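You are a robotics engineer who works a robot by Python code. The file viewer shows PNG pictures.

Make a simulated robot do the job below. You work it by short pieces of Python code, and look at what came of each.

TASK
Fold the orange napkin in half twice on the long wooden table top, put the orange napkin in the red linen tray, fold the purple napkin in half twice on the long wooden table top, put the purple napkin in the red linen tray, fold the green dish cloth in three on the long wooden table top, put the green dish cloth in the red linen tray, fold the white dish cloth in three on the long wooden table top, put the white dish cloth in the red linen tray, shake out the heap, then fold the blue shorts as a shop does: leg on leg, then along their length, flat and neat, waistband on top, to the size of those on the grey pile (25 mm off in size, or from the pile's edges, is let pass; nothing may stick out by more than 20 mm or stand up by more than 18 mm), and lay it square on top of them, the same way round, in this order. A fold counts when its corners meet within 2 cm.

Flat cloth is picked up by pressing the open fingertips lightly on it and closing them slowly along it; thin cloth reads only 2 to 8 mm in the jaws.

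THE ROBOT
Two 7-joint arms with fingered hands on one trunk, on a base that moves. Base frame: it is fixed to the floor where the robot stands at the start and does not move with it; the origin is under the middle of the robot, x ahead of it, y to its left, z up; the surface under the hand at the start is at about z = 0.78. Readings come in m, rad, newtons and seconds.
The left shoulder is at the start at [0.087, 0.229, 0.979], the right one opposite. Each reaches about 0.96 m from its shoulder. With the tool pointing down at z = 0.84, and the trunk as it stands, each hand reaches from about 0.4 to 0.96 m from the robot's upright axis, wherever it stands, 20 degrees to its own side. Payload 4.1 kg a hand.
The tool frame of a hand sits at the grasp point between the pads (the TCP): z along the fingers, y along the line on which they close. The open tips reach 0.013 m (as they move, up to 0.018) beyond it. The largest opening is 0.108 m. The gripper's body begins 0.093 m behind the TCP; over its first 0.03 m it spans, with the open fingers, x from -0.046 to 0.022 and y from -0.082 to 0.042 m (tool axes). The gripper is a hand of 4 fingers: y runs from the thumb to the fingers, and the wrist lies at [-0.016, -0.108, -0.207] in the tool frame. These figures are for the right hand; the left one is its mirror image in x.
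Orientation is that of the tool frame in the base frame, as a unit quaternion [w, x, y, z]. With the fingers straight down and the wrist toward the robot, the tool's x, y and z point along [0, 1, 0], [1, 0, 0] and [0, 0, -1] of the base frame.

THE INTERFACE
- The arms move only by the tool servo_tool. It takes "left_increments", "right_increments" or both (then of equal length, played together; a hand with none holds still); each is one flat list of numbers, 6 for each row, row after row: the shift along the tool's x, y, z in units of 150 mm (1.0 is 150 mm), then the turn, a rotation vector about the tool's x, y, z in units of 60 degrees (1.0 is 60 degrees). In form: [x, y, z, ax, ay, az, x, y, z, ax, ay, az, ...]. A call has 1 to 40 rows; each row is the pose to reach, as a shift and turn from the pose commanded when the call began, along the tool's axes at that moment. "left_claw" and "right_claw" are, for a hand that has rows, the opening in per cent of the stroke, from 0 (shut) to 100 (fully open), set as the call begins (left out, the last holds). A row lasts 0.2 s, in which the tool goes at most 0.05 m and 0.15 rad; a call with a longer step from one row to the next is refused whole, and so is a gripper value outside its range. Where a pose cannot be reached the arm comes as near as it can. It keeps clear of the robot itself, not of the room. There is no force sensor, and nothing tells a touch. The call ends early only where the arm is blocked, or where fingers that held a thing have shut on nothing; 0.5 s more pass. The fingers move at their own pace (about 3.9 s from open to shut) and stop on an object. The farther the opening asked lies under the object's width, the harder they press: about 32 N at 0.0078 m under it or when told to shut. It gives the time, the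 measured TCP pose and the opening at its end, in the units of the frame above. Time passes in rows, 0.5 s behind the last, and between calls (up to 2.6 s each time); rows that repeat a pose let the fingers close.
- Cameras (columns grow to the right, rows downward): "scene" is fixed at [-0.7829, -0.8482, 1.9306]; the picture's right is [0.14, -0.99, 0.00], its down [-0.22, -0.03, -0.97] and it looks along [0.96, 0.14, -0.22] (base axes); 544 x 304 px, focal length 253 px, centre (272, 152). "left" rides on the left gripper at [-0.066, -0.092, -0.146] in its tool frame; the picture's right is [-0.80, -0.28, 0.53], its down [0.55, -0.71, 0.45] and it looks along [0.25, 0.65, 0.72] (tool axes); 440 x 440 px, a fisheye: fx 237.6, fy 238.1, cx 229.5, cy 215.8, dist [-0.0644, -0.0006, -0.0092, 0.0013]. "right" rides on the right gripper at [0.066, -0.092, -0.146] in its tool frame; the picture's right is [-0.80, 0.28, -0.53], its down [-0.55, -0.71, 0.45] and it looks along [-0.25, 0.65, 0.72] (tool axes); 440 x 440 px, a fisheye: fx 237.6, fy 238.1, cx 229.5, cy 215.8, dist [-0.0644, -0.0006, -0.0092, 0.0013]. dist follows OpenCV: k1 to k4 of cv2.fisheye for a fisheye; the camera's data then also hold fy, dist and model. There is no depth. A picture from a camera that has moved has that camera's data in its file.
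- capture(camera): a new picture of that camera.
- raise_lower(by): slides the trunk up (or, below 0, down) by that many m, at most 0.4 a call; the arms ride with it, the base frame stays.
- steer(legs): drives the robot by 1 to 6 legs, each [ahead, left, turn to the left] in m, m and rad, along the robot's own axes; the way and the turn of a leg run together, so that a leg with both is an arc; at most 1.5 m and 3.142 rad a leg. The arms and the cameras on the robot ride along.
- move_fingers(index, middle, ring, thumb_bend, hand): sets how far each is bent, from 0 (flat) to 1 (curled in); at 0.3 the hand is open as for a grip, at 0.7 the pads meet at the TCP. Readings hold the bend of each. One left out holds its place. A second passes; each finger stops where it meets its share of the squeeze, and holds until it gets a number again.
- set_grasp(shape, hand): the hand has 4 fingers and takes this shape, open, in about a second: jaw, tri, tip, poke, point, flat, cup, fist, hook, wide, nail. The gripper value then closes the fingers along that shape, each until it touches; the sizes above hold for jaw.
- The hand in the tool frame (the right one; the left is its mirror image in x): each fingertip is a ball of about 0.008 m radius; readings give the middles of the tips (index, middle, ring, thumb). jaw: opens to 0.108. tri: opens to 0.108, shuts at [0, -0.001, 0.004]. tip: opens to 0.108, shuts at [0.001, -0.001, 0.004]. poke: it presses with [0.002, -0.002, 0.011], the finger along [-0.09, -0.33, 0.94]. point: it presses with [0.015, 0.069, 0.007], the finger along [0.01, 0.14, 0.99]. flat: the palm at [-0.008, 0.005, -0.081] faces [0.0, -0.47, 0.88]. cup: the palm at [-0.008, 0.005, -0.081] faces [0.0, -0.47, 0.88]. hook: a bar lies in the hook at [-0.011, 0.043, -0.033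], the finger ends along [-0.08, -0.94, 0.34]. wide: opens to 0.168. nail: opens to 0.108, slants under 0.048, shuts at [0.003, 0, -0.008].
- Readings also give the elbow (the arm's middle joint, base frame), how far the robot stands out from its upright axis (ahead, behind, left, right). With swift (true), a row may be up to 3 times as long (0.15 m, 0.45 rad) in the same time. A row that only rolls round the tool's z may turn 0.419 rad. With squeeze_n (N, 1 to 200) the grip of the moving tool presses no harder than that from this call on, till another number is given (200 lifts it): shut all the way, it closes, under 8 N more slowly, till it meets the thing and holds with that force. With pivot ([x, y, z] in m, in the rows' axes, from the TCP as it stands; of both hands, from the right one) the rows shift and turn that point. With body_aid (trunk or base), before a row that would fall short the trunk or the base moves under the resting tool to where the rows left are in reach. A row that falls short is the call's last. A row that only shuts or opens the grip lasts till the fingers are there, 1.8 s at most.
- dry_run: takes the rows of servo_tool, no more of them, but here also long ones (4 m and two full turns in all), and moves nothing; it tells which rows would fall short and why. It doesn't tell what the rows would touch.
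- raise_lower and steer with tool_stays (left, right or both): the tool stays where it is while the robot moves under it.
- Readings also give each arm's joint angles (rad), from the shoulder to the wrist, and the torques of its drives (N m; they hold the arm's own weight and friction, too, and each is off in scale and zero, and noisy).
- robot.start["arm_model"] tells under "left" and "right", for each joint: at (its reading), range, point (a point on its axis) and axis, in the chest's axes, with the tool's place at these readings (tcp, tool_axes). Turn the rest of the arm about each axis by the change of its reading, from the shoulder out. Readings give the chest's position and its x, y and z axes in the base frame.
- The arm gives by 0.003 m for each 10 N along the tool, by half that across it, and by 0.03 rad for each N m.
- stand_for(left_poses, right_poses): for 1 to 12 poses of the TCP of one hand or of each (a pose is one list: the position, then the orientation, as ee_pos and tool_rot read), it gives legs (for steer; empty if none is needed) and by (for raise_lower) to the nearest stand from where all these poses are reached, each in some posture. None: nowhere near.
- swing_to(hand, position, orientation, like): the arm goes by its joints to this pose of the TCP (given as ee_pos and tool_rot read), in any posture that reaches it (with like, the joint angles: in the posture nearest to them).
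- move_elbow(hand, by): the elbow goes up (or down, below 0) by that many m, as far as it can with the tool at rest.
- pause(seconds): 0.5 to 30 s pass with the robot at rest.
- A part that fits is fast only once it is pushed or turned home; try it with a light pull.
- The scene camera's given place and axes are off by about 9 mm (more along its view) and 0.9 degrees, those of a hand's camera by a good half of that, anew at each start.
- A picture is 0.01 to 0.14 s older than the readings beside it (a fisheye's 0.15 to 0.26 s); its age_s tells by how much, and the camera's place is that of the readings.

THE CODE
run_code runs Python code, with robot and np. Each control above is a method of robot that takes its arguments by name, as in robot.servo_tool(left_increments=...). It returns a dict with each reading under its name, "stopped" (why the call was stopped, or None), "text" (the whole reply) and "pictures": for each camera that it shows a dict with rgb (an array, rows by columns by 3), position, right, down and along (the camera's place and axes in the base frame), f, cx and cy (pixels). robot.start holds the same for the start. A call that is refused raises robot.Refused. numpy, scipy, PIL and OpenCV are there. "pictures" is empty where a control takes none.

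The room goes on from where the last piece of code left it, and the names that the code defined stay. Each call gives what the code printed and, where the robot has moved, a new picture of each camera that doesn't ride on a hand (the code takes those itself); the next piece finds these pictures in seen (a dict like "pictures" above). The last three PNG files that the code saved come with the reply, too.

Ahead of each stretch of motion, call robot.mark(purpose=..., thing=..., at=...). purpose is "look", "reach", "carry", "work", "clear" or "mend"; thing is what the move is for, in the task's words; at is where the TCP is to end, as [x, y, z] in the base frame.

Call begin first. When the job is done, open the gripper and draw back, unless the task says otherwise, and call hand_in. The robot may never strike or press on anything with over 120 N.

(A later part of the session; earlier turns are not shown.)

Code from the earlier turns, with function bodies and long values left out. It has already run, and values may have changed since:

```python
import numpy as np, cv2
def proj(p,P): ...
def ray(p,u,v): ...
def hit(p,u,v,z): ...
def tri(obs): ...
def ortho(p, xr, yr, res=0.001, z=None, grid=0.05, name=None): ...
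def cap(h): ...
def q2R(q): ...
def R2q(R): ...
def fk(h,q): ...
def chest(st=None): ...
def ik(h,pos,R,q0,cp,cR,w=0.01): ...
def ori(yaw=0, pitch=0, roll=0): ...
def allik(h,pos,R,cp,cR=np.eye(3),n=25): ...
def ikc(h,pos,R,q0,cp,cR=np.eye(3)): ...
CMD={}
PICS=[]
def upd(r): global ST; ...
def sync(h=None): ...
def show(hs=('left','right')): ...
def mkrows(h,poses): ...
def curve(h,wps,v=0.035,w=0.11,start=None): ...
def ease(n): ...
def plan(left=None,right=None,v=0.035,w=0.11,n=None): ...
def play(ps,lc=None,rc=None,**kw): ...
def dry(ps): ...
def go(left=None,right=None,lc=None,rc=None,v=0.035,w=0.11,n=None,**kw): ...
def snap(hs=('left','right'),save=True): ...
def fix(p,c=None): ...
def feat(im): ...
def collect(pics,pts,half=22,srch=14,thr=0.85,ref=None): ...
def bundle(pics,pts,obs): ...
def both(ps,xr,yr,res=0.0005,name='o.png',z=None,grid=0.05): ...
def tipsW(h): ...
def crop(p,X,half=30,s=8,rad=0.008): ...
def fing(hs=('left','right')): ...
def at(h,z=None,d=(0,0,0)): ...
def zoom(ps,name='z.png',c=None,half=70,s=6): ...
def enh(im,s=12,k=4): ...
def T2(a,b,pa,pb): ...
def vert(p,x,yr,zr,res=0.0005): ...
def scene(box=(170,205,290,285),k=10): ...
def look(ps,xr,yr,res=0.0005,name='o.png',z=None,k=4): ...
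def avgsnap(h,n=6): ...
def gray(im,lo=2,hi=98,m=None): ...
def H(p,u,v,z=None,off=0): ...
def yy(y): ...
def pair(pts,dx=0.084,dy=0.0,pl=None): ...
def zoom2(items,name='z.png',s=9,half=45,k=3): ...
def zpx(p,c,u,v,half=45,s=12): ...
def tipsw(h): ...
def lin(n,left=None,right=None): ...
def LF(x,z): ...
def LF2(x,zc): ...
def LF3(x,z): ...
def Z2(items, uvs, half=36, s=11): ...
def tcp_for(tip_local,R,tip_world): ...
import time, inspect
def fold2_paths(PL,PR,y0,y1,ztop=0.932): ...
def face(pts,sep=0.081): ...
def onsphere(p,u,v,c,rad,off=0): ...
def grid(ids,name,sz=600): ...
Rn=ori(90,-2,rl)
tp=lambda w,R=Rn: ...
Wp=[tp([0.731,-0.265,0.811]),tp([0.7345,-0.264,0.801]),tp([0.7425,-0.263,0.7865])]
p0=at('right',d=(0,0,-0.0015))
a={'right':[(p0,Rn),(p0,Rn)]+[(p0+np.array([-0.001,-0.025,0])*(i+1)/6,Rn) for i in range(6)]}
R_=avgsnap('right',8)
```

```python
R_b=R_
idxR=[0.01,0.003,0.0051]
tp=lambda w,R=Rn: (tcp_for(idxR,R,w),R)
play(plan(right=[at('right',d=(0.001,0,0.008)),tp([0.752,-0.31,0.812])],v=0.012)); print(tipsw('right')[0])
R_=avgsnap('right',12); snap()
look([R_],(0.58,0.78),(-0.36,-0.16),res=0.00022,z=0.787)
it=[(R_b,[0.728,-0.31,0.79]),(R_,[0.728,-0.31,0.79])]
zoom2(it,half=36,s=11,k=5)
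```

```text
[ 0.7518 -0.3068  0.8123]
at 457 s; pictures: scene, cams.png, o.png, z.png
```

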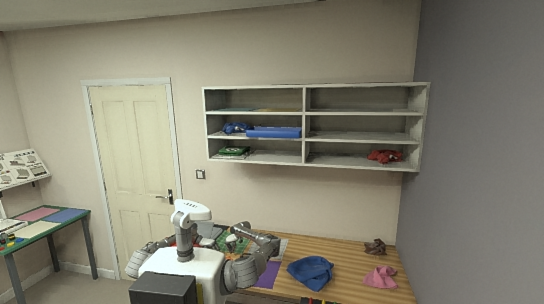

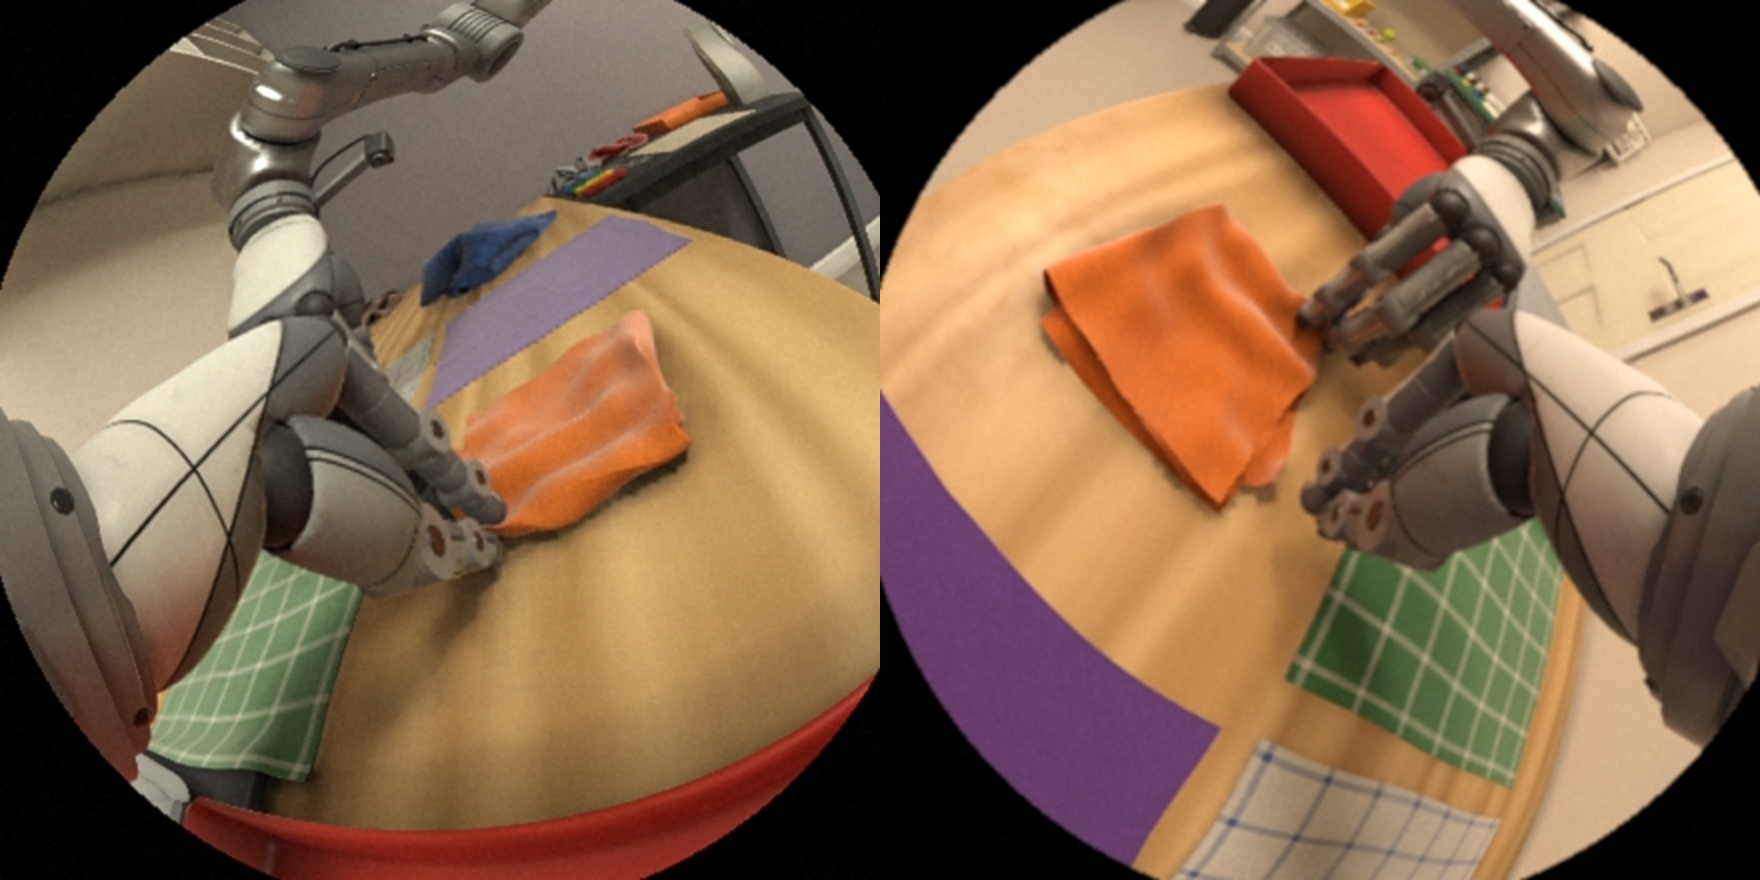

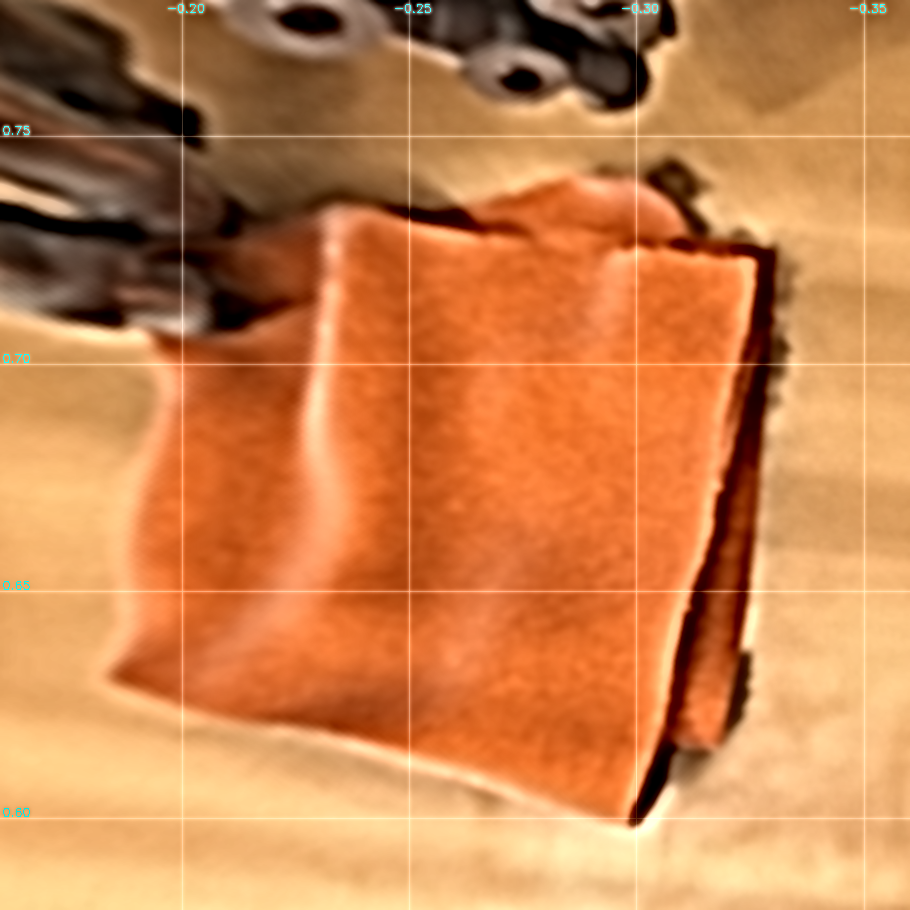

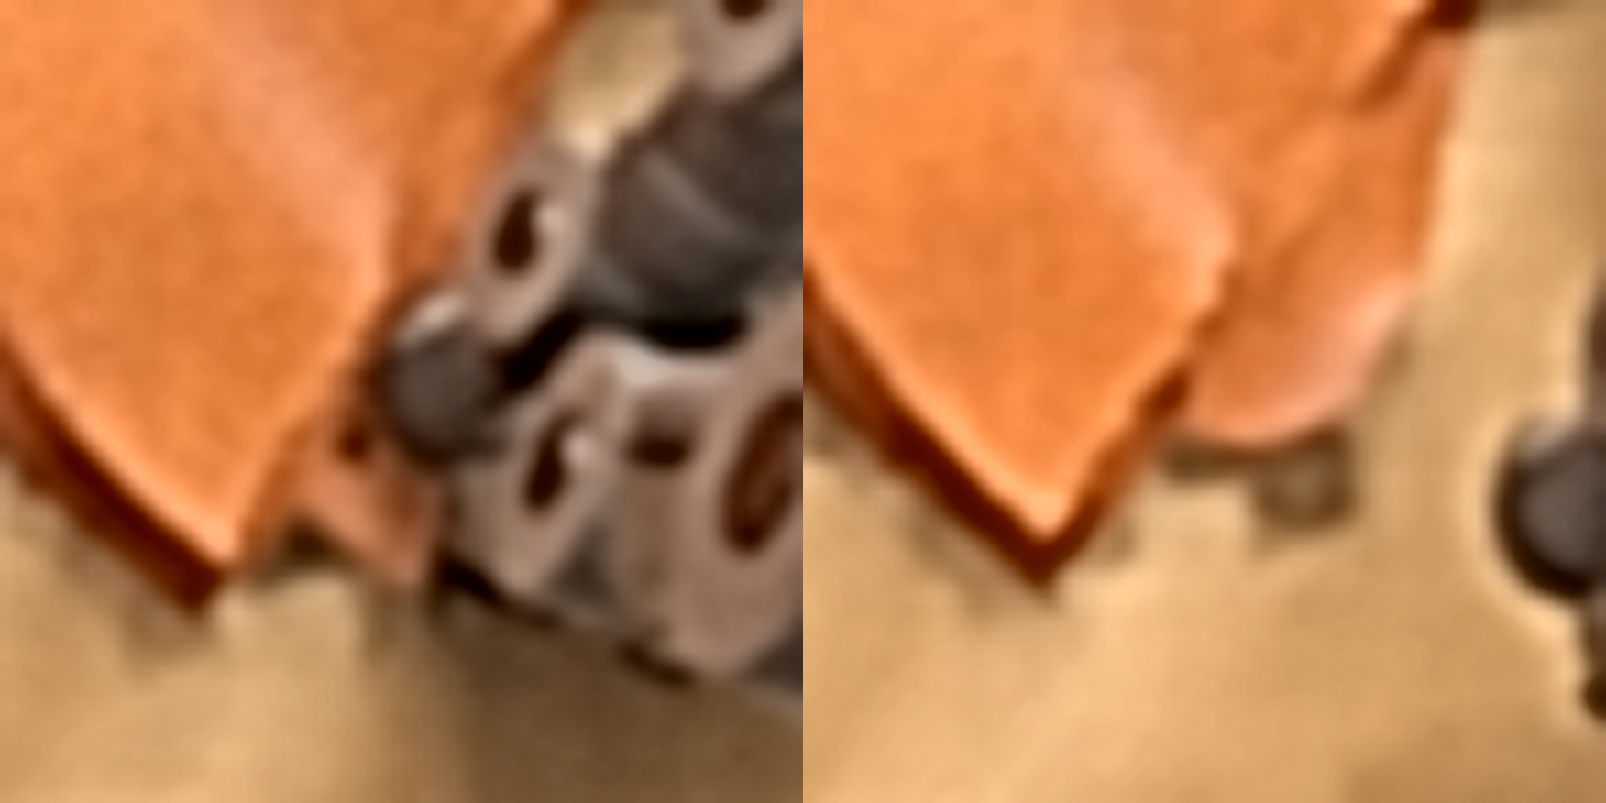

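```python
zoom2([(PICS[99],[0.67,-0.285,0.79]),(PICS[100],[0.67,-0.285,0.79])],half=30,s=13,k=5,name='a.png')
zoom2([(PICS[101],[0.61,-0.28,0.79]),(PICS[102],[0.65,-0.27,0.79])],half=50,s=8,k=5,name='b.png')
look([PICS[99],PICS[100],PICS[101]],(0.53,0.72),(-0.33,-0.15),res=0.0003,z=0.787,name='c.png')
```

```text
at 457 s; pictures: a.png, b.png, c.png
```

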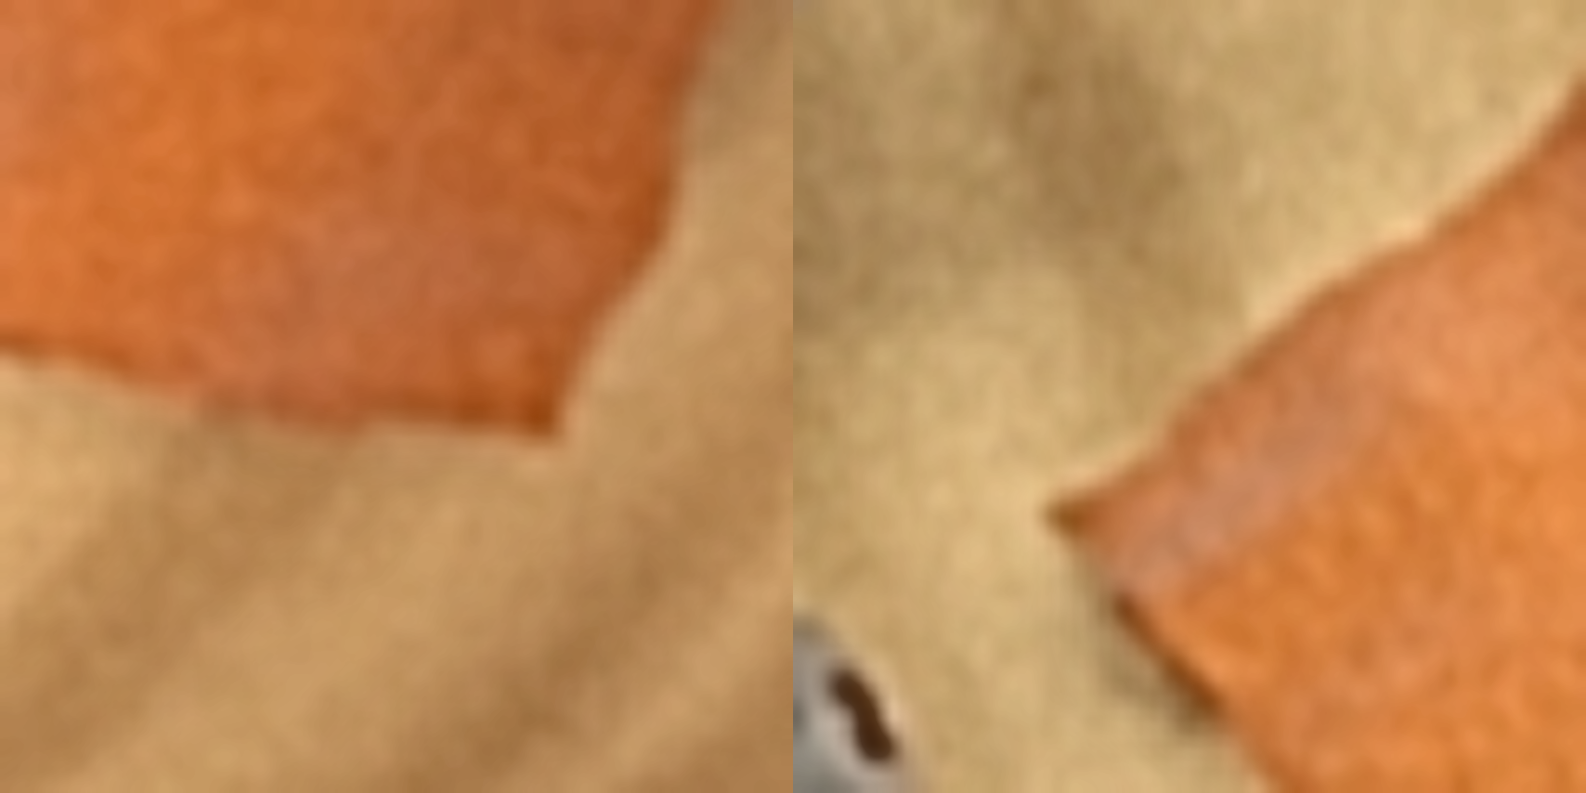

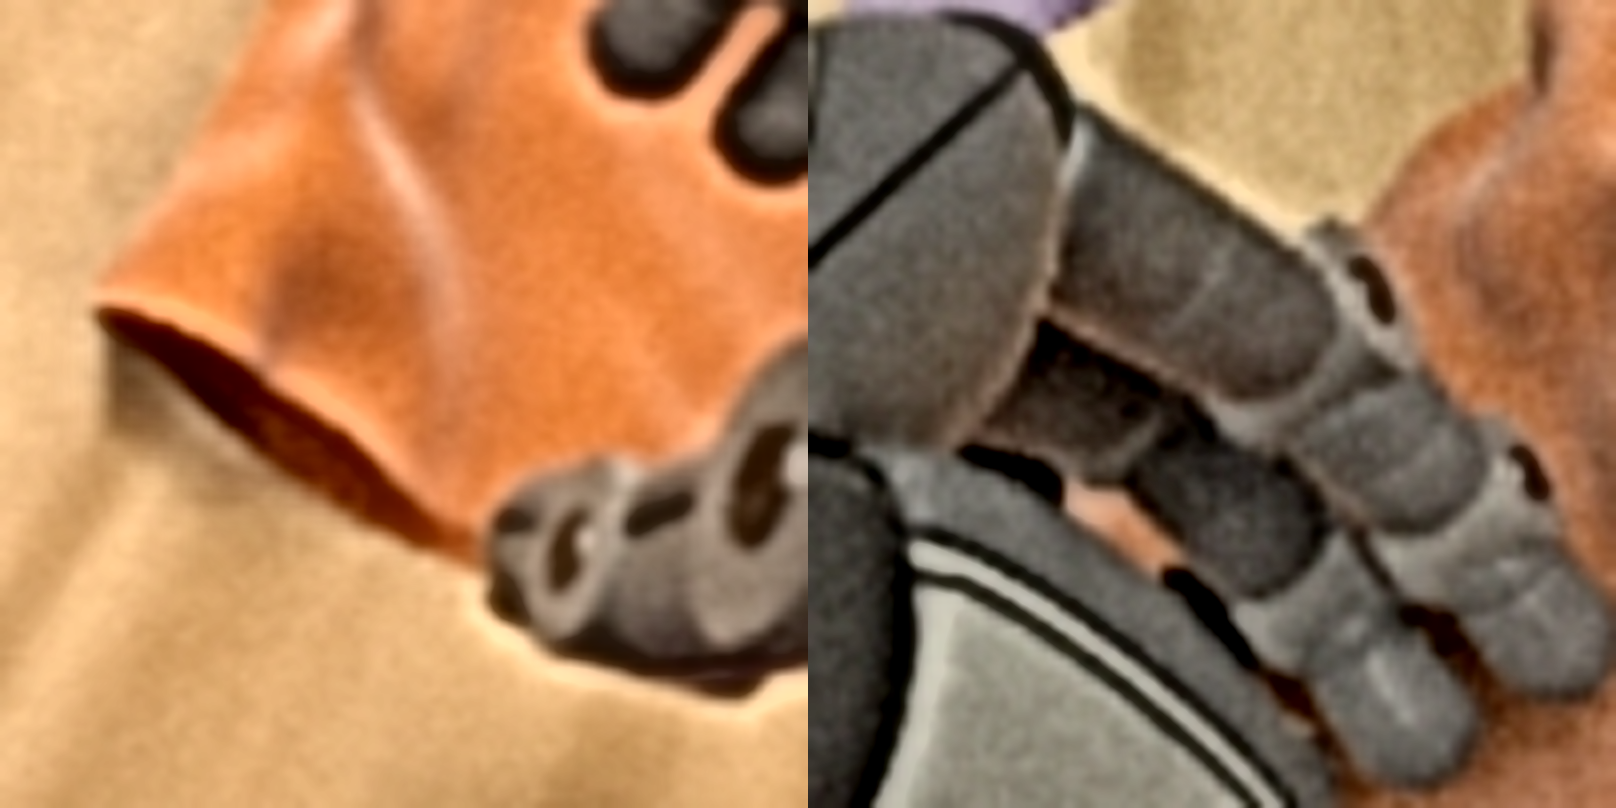

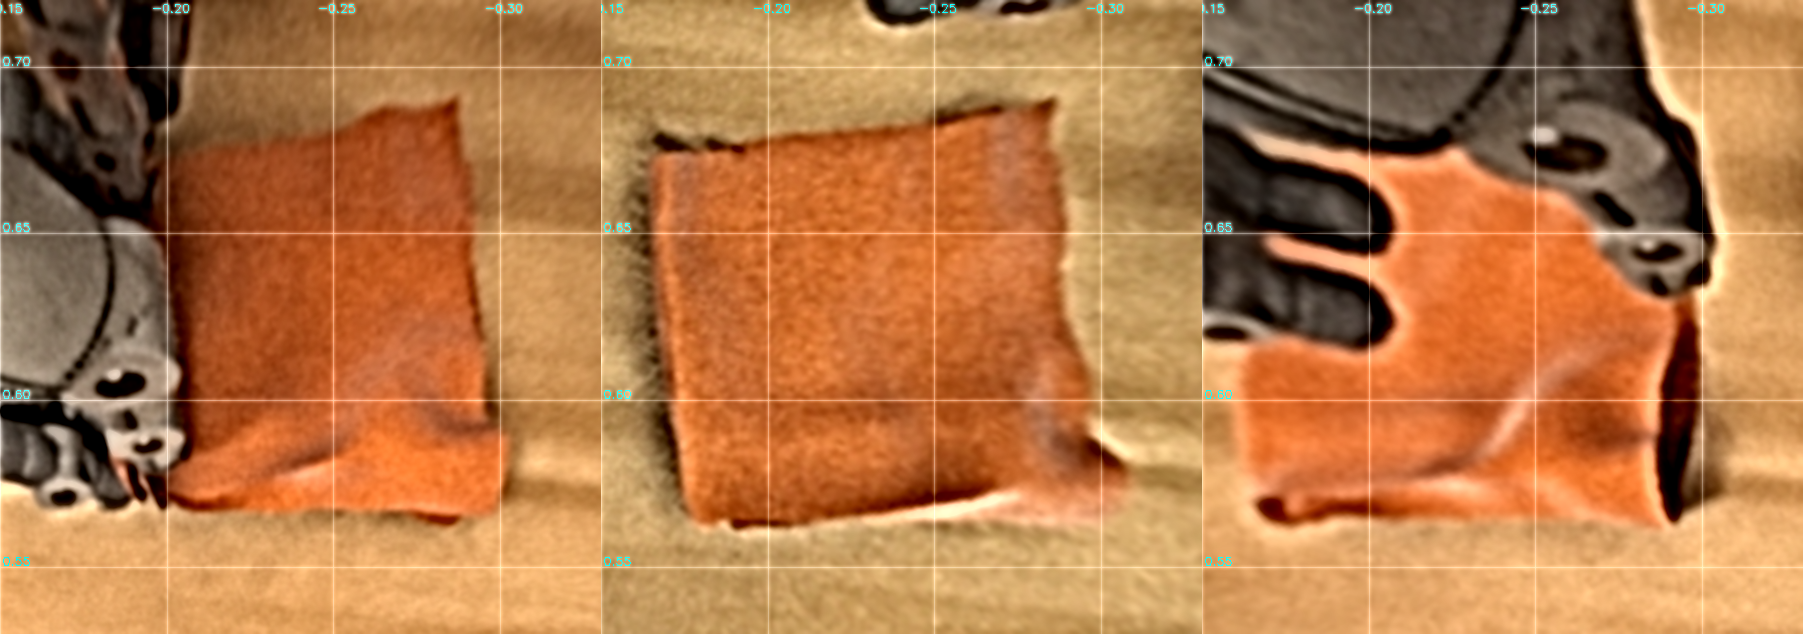

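```python
Rn2=ori(90,14,-13)
for t in ([-0.011,-0.0026,0.0021],[0.0025,-0.0033,0.0018]): print(np.round(Rn2.apply(t)-Rn2.apply(idxR),4))
fing()
idxR=[0.0095,0.0045,0.0051]
tp=lambda w,R=Rn2: (tcp_for(idxR,R,w),R)
robot.mark(purpose='mend',thing='orange napkin',at=[0.745,-0.295,0.795])
a=plan(right=[tp([0.729,-0.289,0.812]),tp([0.7305,-0.289,0.802]),tp([0.7375,-0.289,0.7855])],v=0.008)
d=dry(a)
play(a); show(); print(tipsw('right')[0])
p0,R0=CMD['left']
b={'left':[(p0+np.array(dd),R0) for dd in ([0,0,0],[0,0.001,0],[0,0.003,0.002],[0,0.005,0.006],[0,0.006,0.013],[0,0.004,0.022])]}
play(b,lc=22,squeeze_n=20); show(); fing()
R_=avgsnap('right',8); L_=avgsnap('left',4); snap()
look([R_,L_],(0.58,0.78),(-0.36,-0.16),res=0.00025,z=0.787)
```

```text
[ 0.0198 -0.0073  0.0061]
[ 0.0066 -0.0073  0.0032]
left w 0.0 bend [0.67, 0.7, 0.72, 0.7] tips [[-0.0104, 0.0062, 0.006], [0.0101, 0.0046, 0.0049], [0.0278, 0.0009, 0.0], [-0.0011, -0.0071, 0.0042]] tq [24.79, 8.94, 8.28, 5.88, 0.59, 0.19, 0.15]
right w 0.0 bend [0.69, 0.72, 0.71, 0.7] tips [[0.0107, 0.0069, 0.0047], [-0.0101, 0.0014, 0.0022], [-0.0281, 0.0032, 0.0007], [0.002, -0.0026, 0.0013]] tq [31.55, 4.96, 9.85, 6.65, -1.07, 0.5, -0.1]
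every row is in reach
right fingertips at the last pose, as now bent (base frame): [[0.737, -0.288, 0.786], [0.756, -0.296, 0.791], [0.773, -0.293, 0.798], [0.744, -0.298, 0.789]]
left pos [0.7193, -0.205, 0.7994] err [0.0001 0.     0.0004] [0.003 0.002 0.002] w 0.0 q [ 0.9   0.67 -0.72  1.1   2.09 -1.2  -1.37] el [0.405, 0.061, 1.014]
right pos [0.7455, -0.2961, 0.7937] err [-0.0001 -0.001   0.0024] [-0.006  0.003 -0.005] w 0.0 q [ 1.05  0.45 -1.05  1.29  1.59 -0.73 -0.89] el [0.448, -0.667, 1.022]
[ 0.7377 -0.2901  0.7885]
left pos [0.7192, -0.2004, 0.8209] err [-0.      0.0006 -0.0001] [0.003 0.002 0.002] w 0.0228 q [ 0.9   0.7  -0.71  1.15  2.09 -1.21 -1.32] el [0.404, 0.071, 1.022]
right pos [0.7461, -0.2957, 0.7938] err [ 0.0005 -0.0006  0.0025] [-0.004  0.001 -0.005] w 0.0 q [ 1.05  0.45 -1.05  1.29  1.59 -0.72 -0.89] el [0.448, -0.667, 1.023]
left w 0.0228 bend [0.61, 0.61, 0.61, 0.62] tips [[-0.0084, 0.02, 0.0044], [0.0097, 0.019, 0.0045], [0.0283, 0.0195, 0.0001], [0.0016, -0.0203, 0.0046]] tq [25.57, 8.39, 8.6, 4.67, 0.87, 0.24, 0.14]
right w 0.0 bend [0.68, 0.72, 0.72, 0.7] tips [[0.0117, 0.0036, 0.005], [-0.0095, -0.0009, 0.0034], [-0.0283, 0.0, 0.001], [0.0017, -0.0005, 0.0019]] tq [25.95, 4.56, 7.59, 7.65, -0.88, -0.07, -0.14]
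at 464 s; pictures: scene, cams.png, o.png
```

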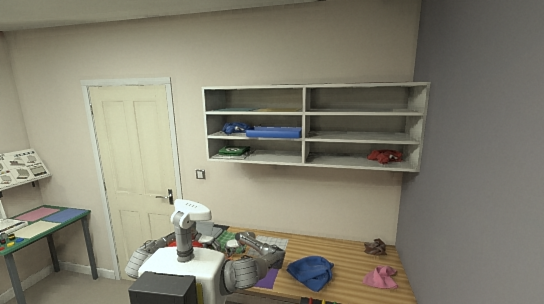

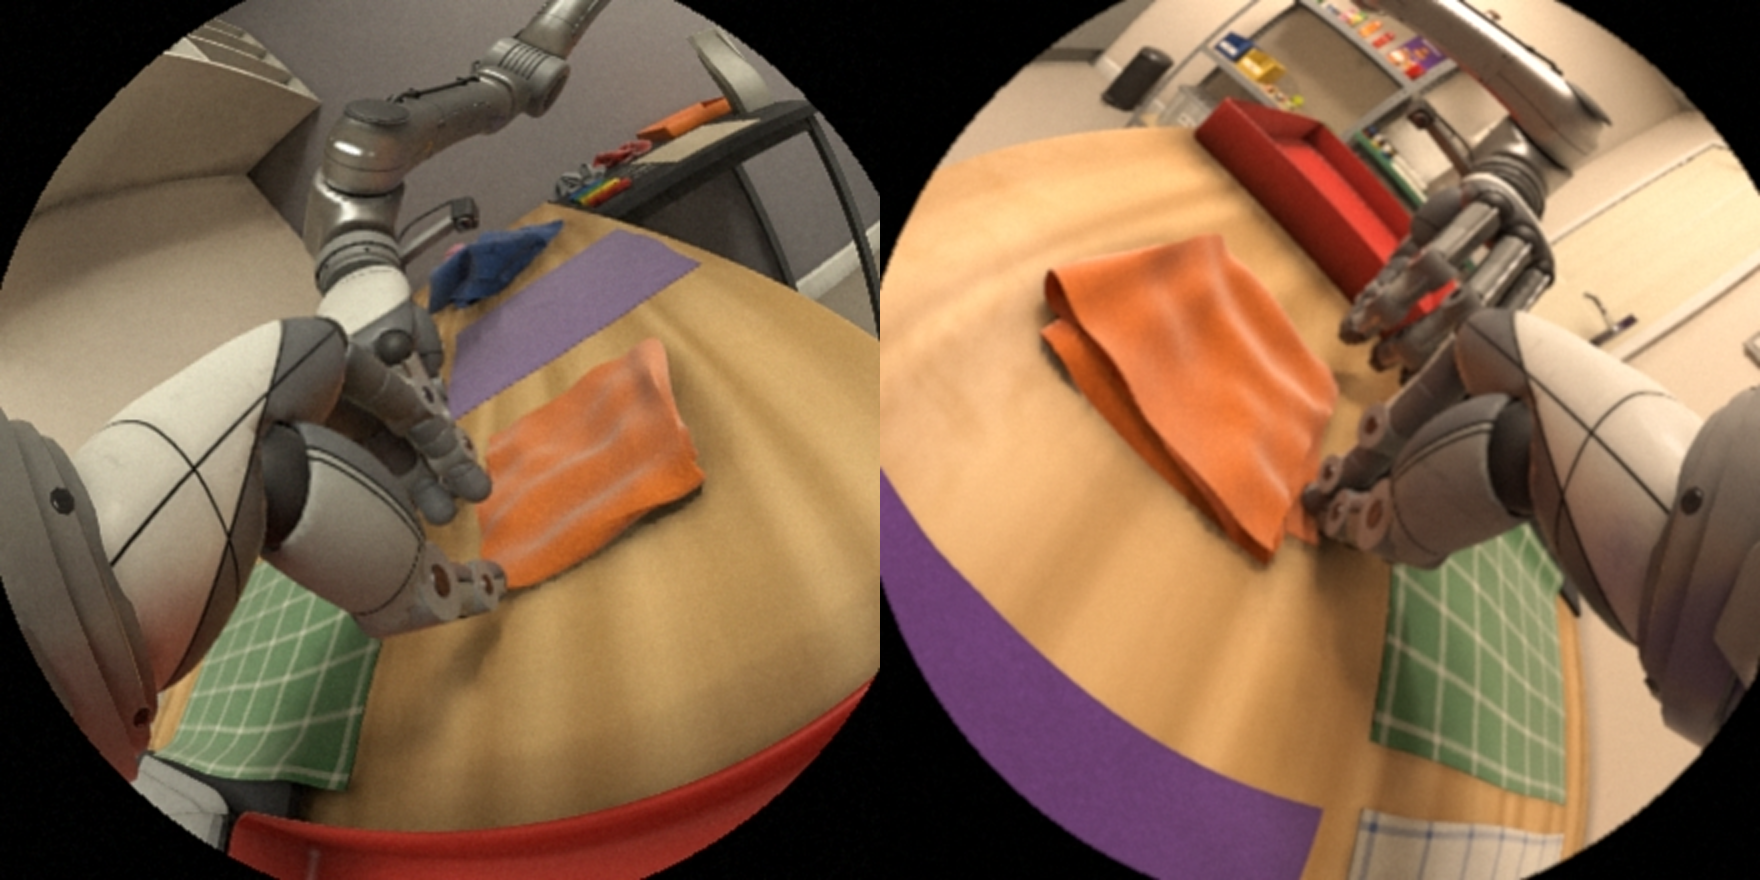

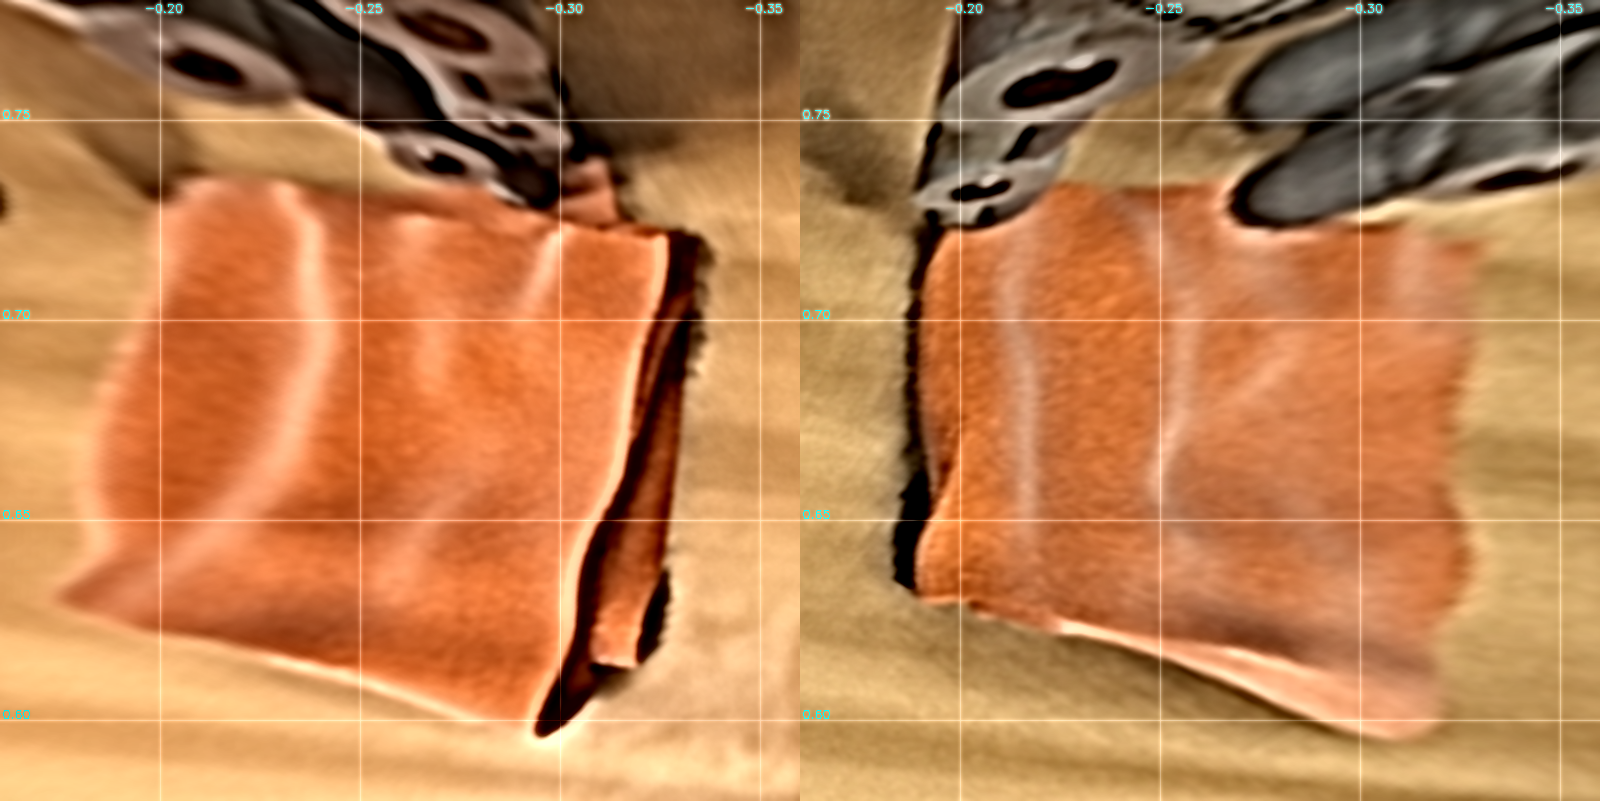

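```python
idxLc=[-0.0085,0.006,0.005]
rlL=6 if ori(-90,8,6).apply([0.01,0.005,0.005])[2]>ori(-90,8,6).apply(idxLc)[2] else -6
RL=ori(-90,8,rlL*0.3)
tl=lambda w,R=RL: (tcp_for(idxLc,R,w),R)
a=plan(left=[tl([0.713,-0.225,0.822],ori(-90,15)),tl([0.713,-0.240,0.806])],v=0.01,n=6)
chk={'left':a['left']+[tl([0.713,-0.241,0.790]),tl([0.714,-0.218,0.790])]}
d=dry(chk)
if 'every row is in reach' in d['text']:
    play(a,lc=0,squeeze_n=20)
    p1=tl([0.713,-0.241,0.7900])[0]; p0=CMD['left'][0]
    b={'left':[(p0+(p1-p0)*u,RL) for u in (0.5,0.9,1.0)]+[(p1+np.array([0.001,0.022,0])*(i+1)/6,RL) for i in range(6)]}
    play(b); show(); print(tipsw('left'))
    R_=avgsnap('right',8); L_=avgsnap('left',4); snap()
    look([R_,L_],(0.58,0.78),(-0.36,-0.16),res=0.00025,z=0.787)
```

```text
every row is in reach
left fingertips at the last pose, as now bent (base frame): [[0.713, -0.231, 0.793], [0.732, -0.23, 0.794], [0.75, -0.23, 0.798], [0.723, -0.19, 0.788]]
left pos [0.722, -0.2124, 0.7949] err [-0.0003 -0.0001  0.0005] [-0.001 -0.001  0.002] w 0.0 q [ 0.99  0.71 -0.93  1.3   1.84 -1.08 -1.08] el [0.418, 0.064, 1.044]
right pos [0.7462, -0.2961, 0.7938] err [ 0.0006 -0.001   0.0025] [-0.004  0.001 -0.005] w 0.0 q [ 1.05  0.45 -1.05  1.29  1.59 -0.73 -0.89] el [0.448, -0.667, 1.023]
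[[ 0.7088 -0.2149  0.7907]
 [ 0.7319 -0.2147  0.7928]
 [ 0.7502 -0.2122  0.7956]
 [ 0.7191 -0.2136  0.7938]]
at 470 s; pictures: scene, cams.png, o.png
```

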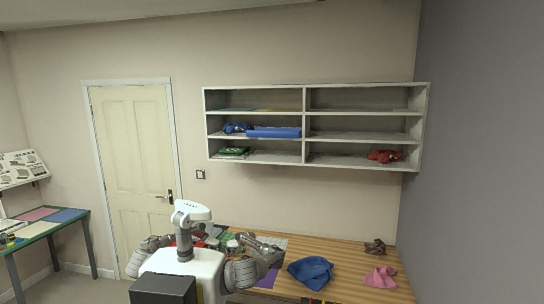

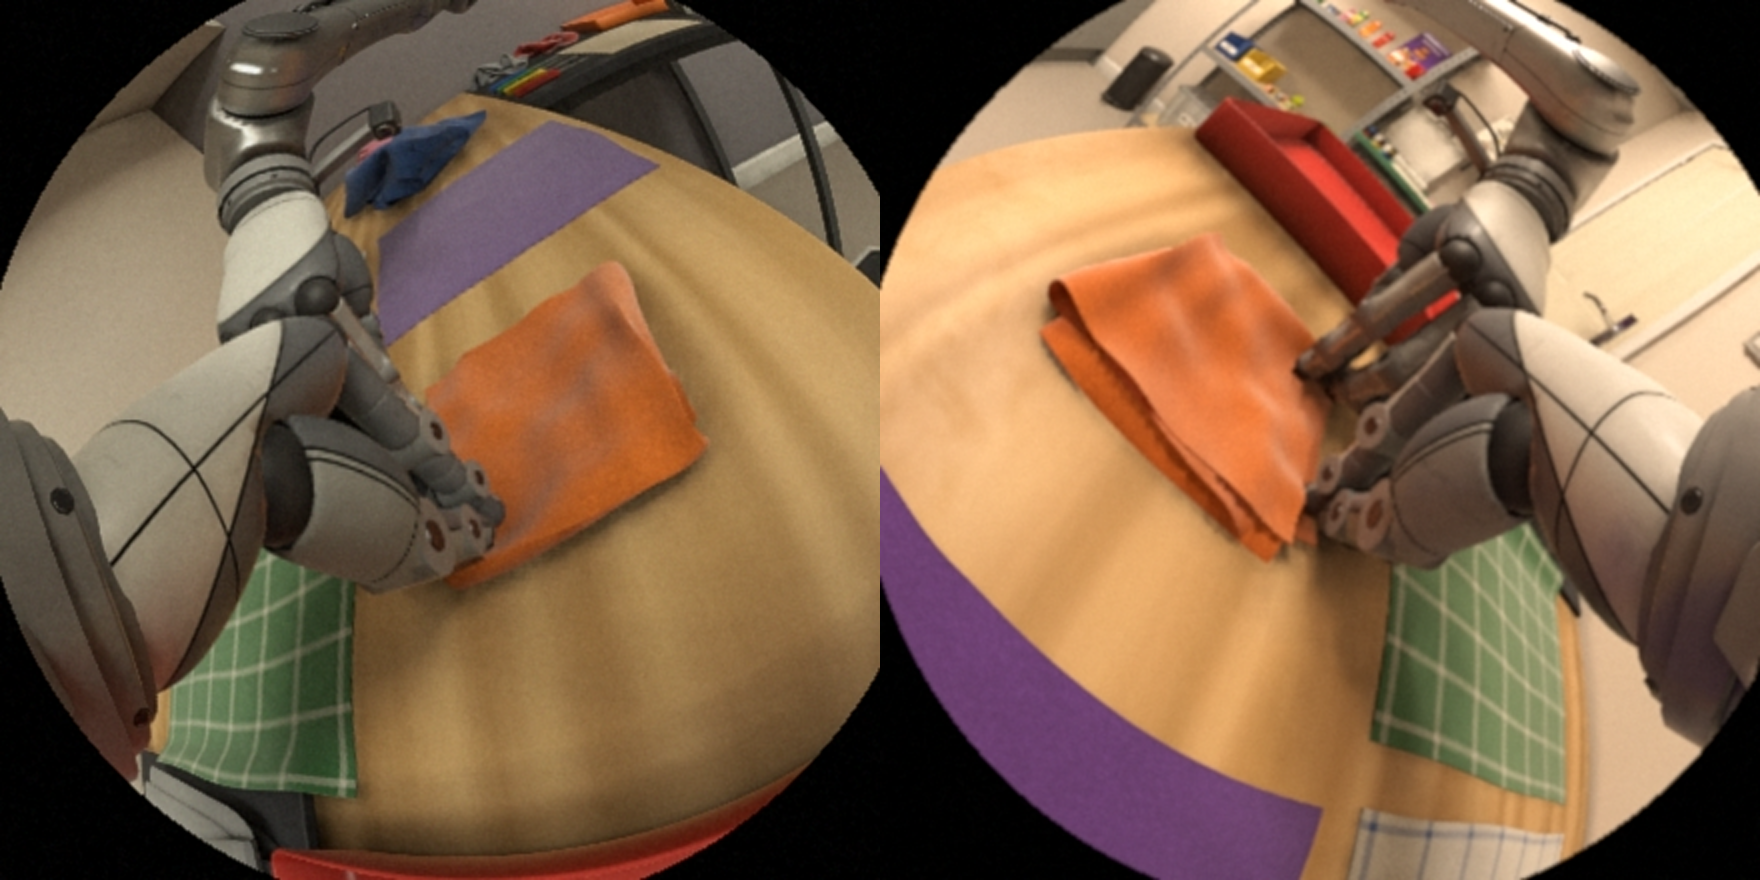

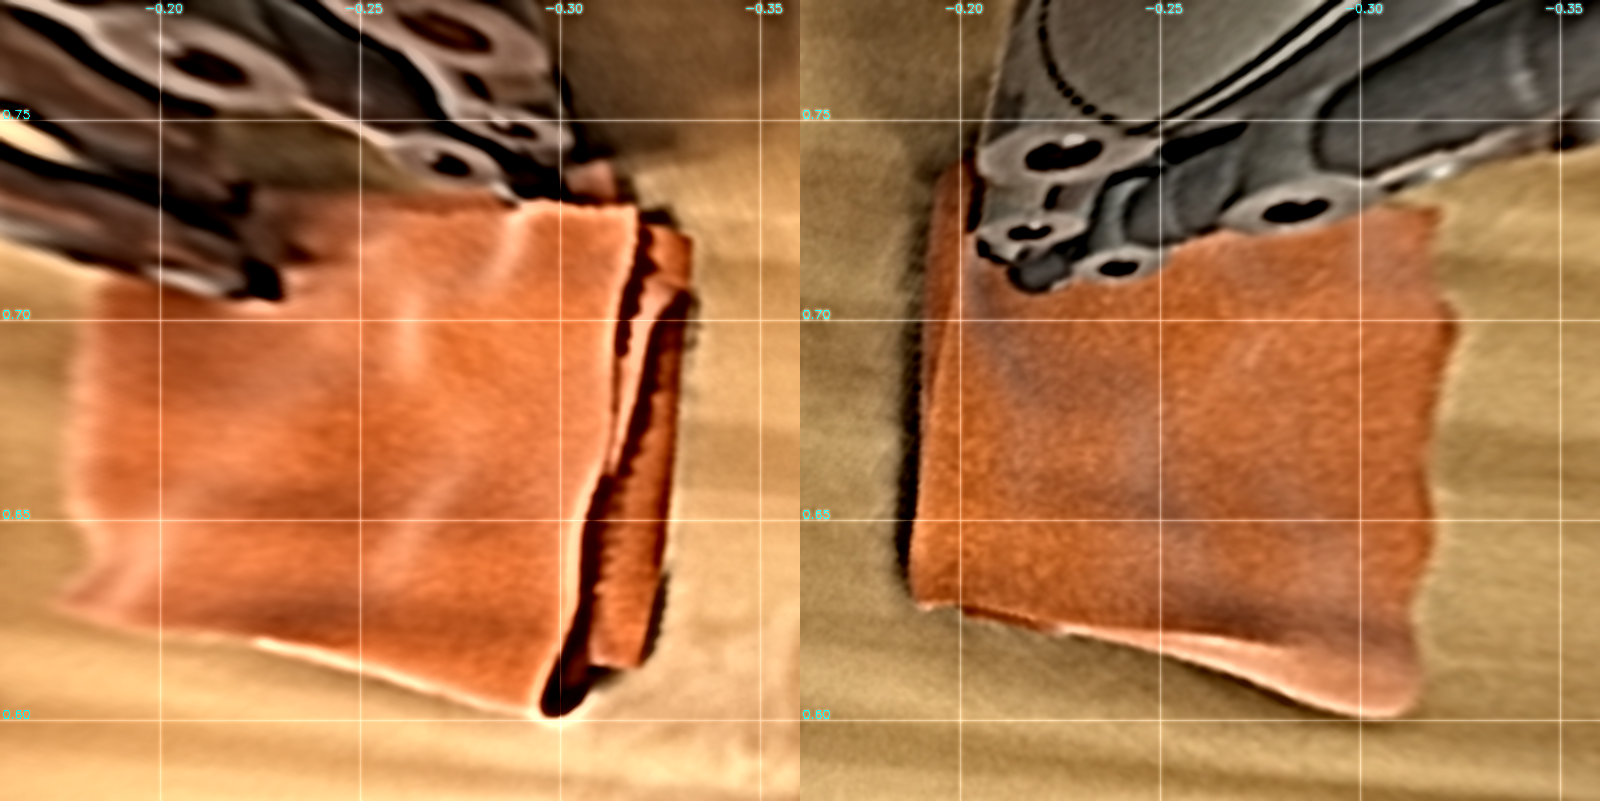

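```python
print(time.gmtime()[3:5])
play(lin(4,right=at('right',d=(-0.002,-0.015,0)))); show(); print(tipsw('right')[0])
R_=avgsnap('right',8); L_=avgsnap('left',4); snap()
look([R_,L_],(0.58,0.78),(-0.36,-0.16),res=0.00025,z=0.787)
zoom2([(R_,[0.722,-0.322,0.787])],half=36,s=13,k=5)
```

```text
(5, 27)
left pos [0.7221, -0.2119, 0.795] err [-0.0002  0.0004  0.0006] [-0.001 -0.001 -0.   ] w 0.0 q [ 0.99  0.72 -0.93  1.3   1.84 -1.08 -1.08] el [0.418, 0.065, 1.044]
right pos [0.744, -0.3103, 0.7937] err [ 0.0004 -0.0002  0.0024] [-0.004  0.001 -0.005] w 0.0 q [ 1.05  0.48 -1.06  1.32  1.61 -0.72 -0.89] el [0.446, -0.681, 1.025]
[ 0.7333 -0.3057  0.7879]
at 473 s; pictures: scene, cams.png, o.png, z.png
```

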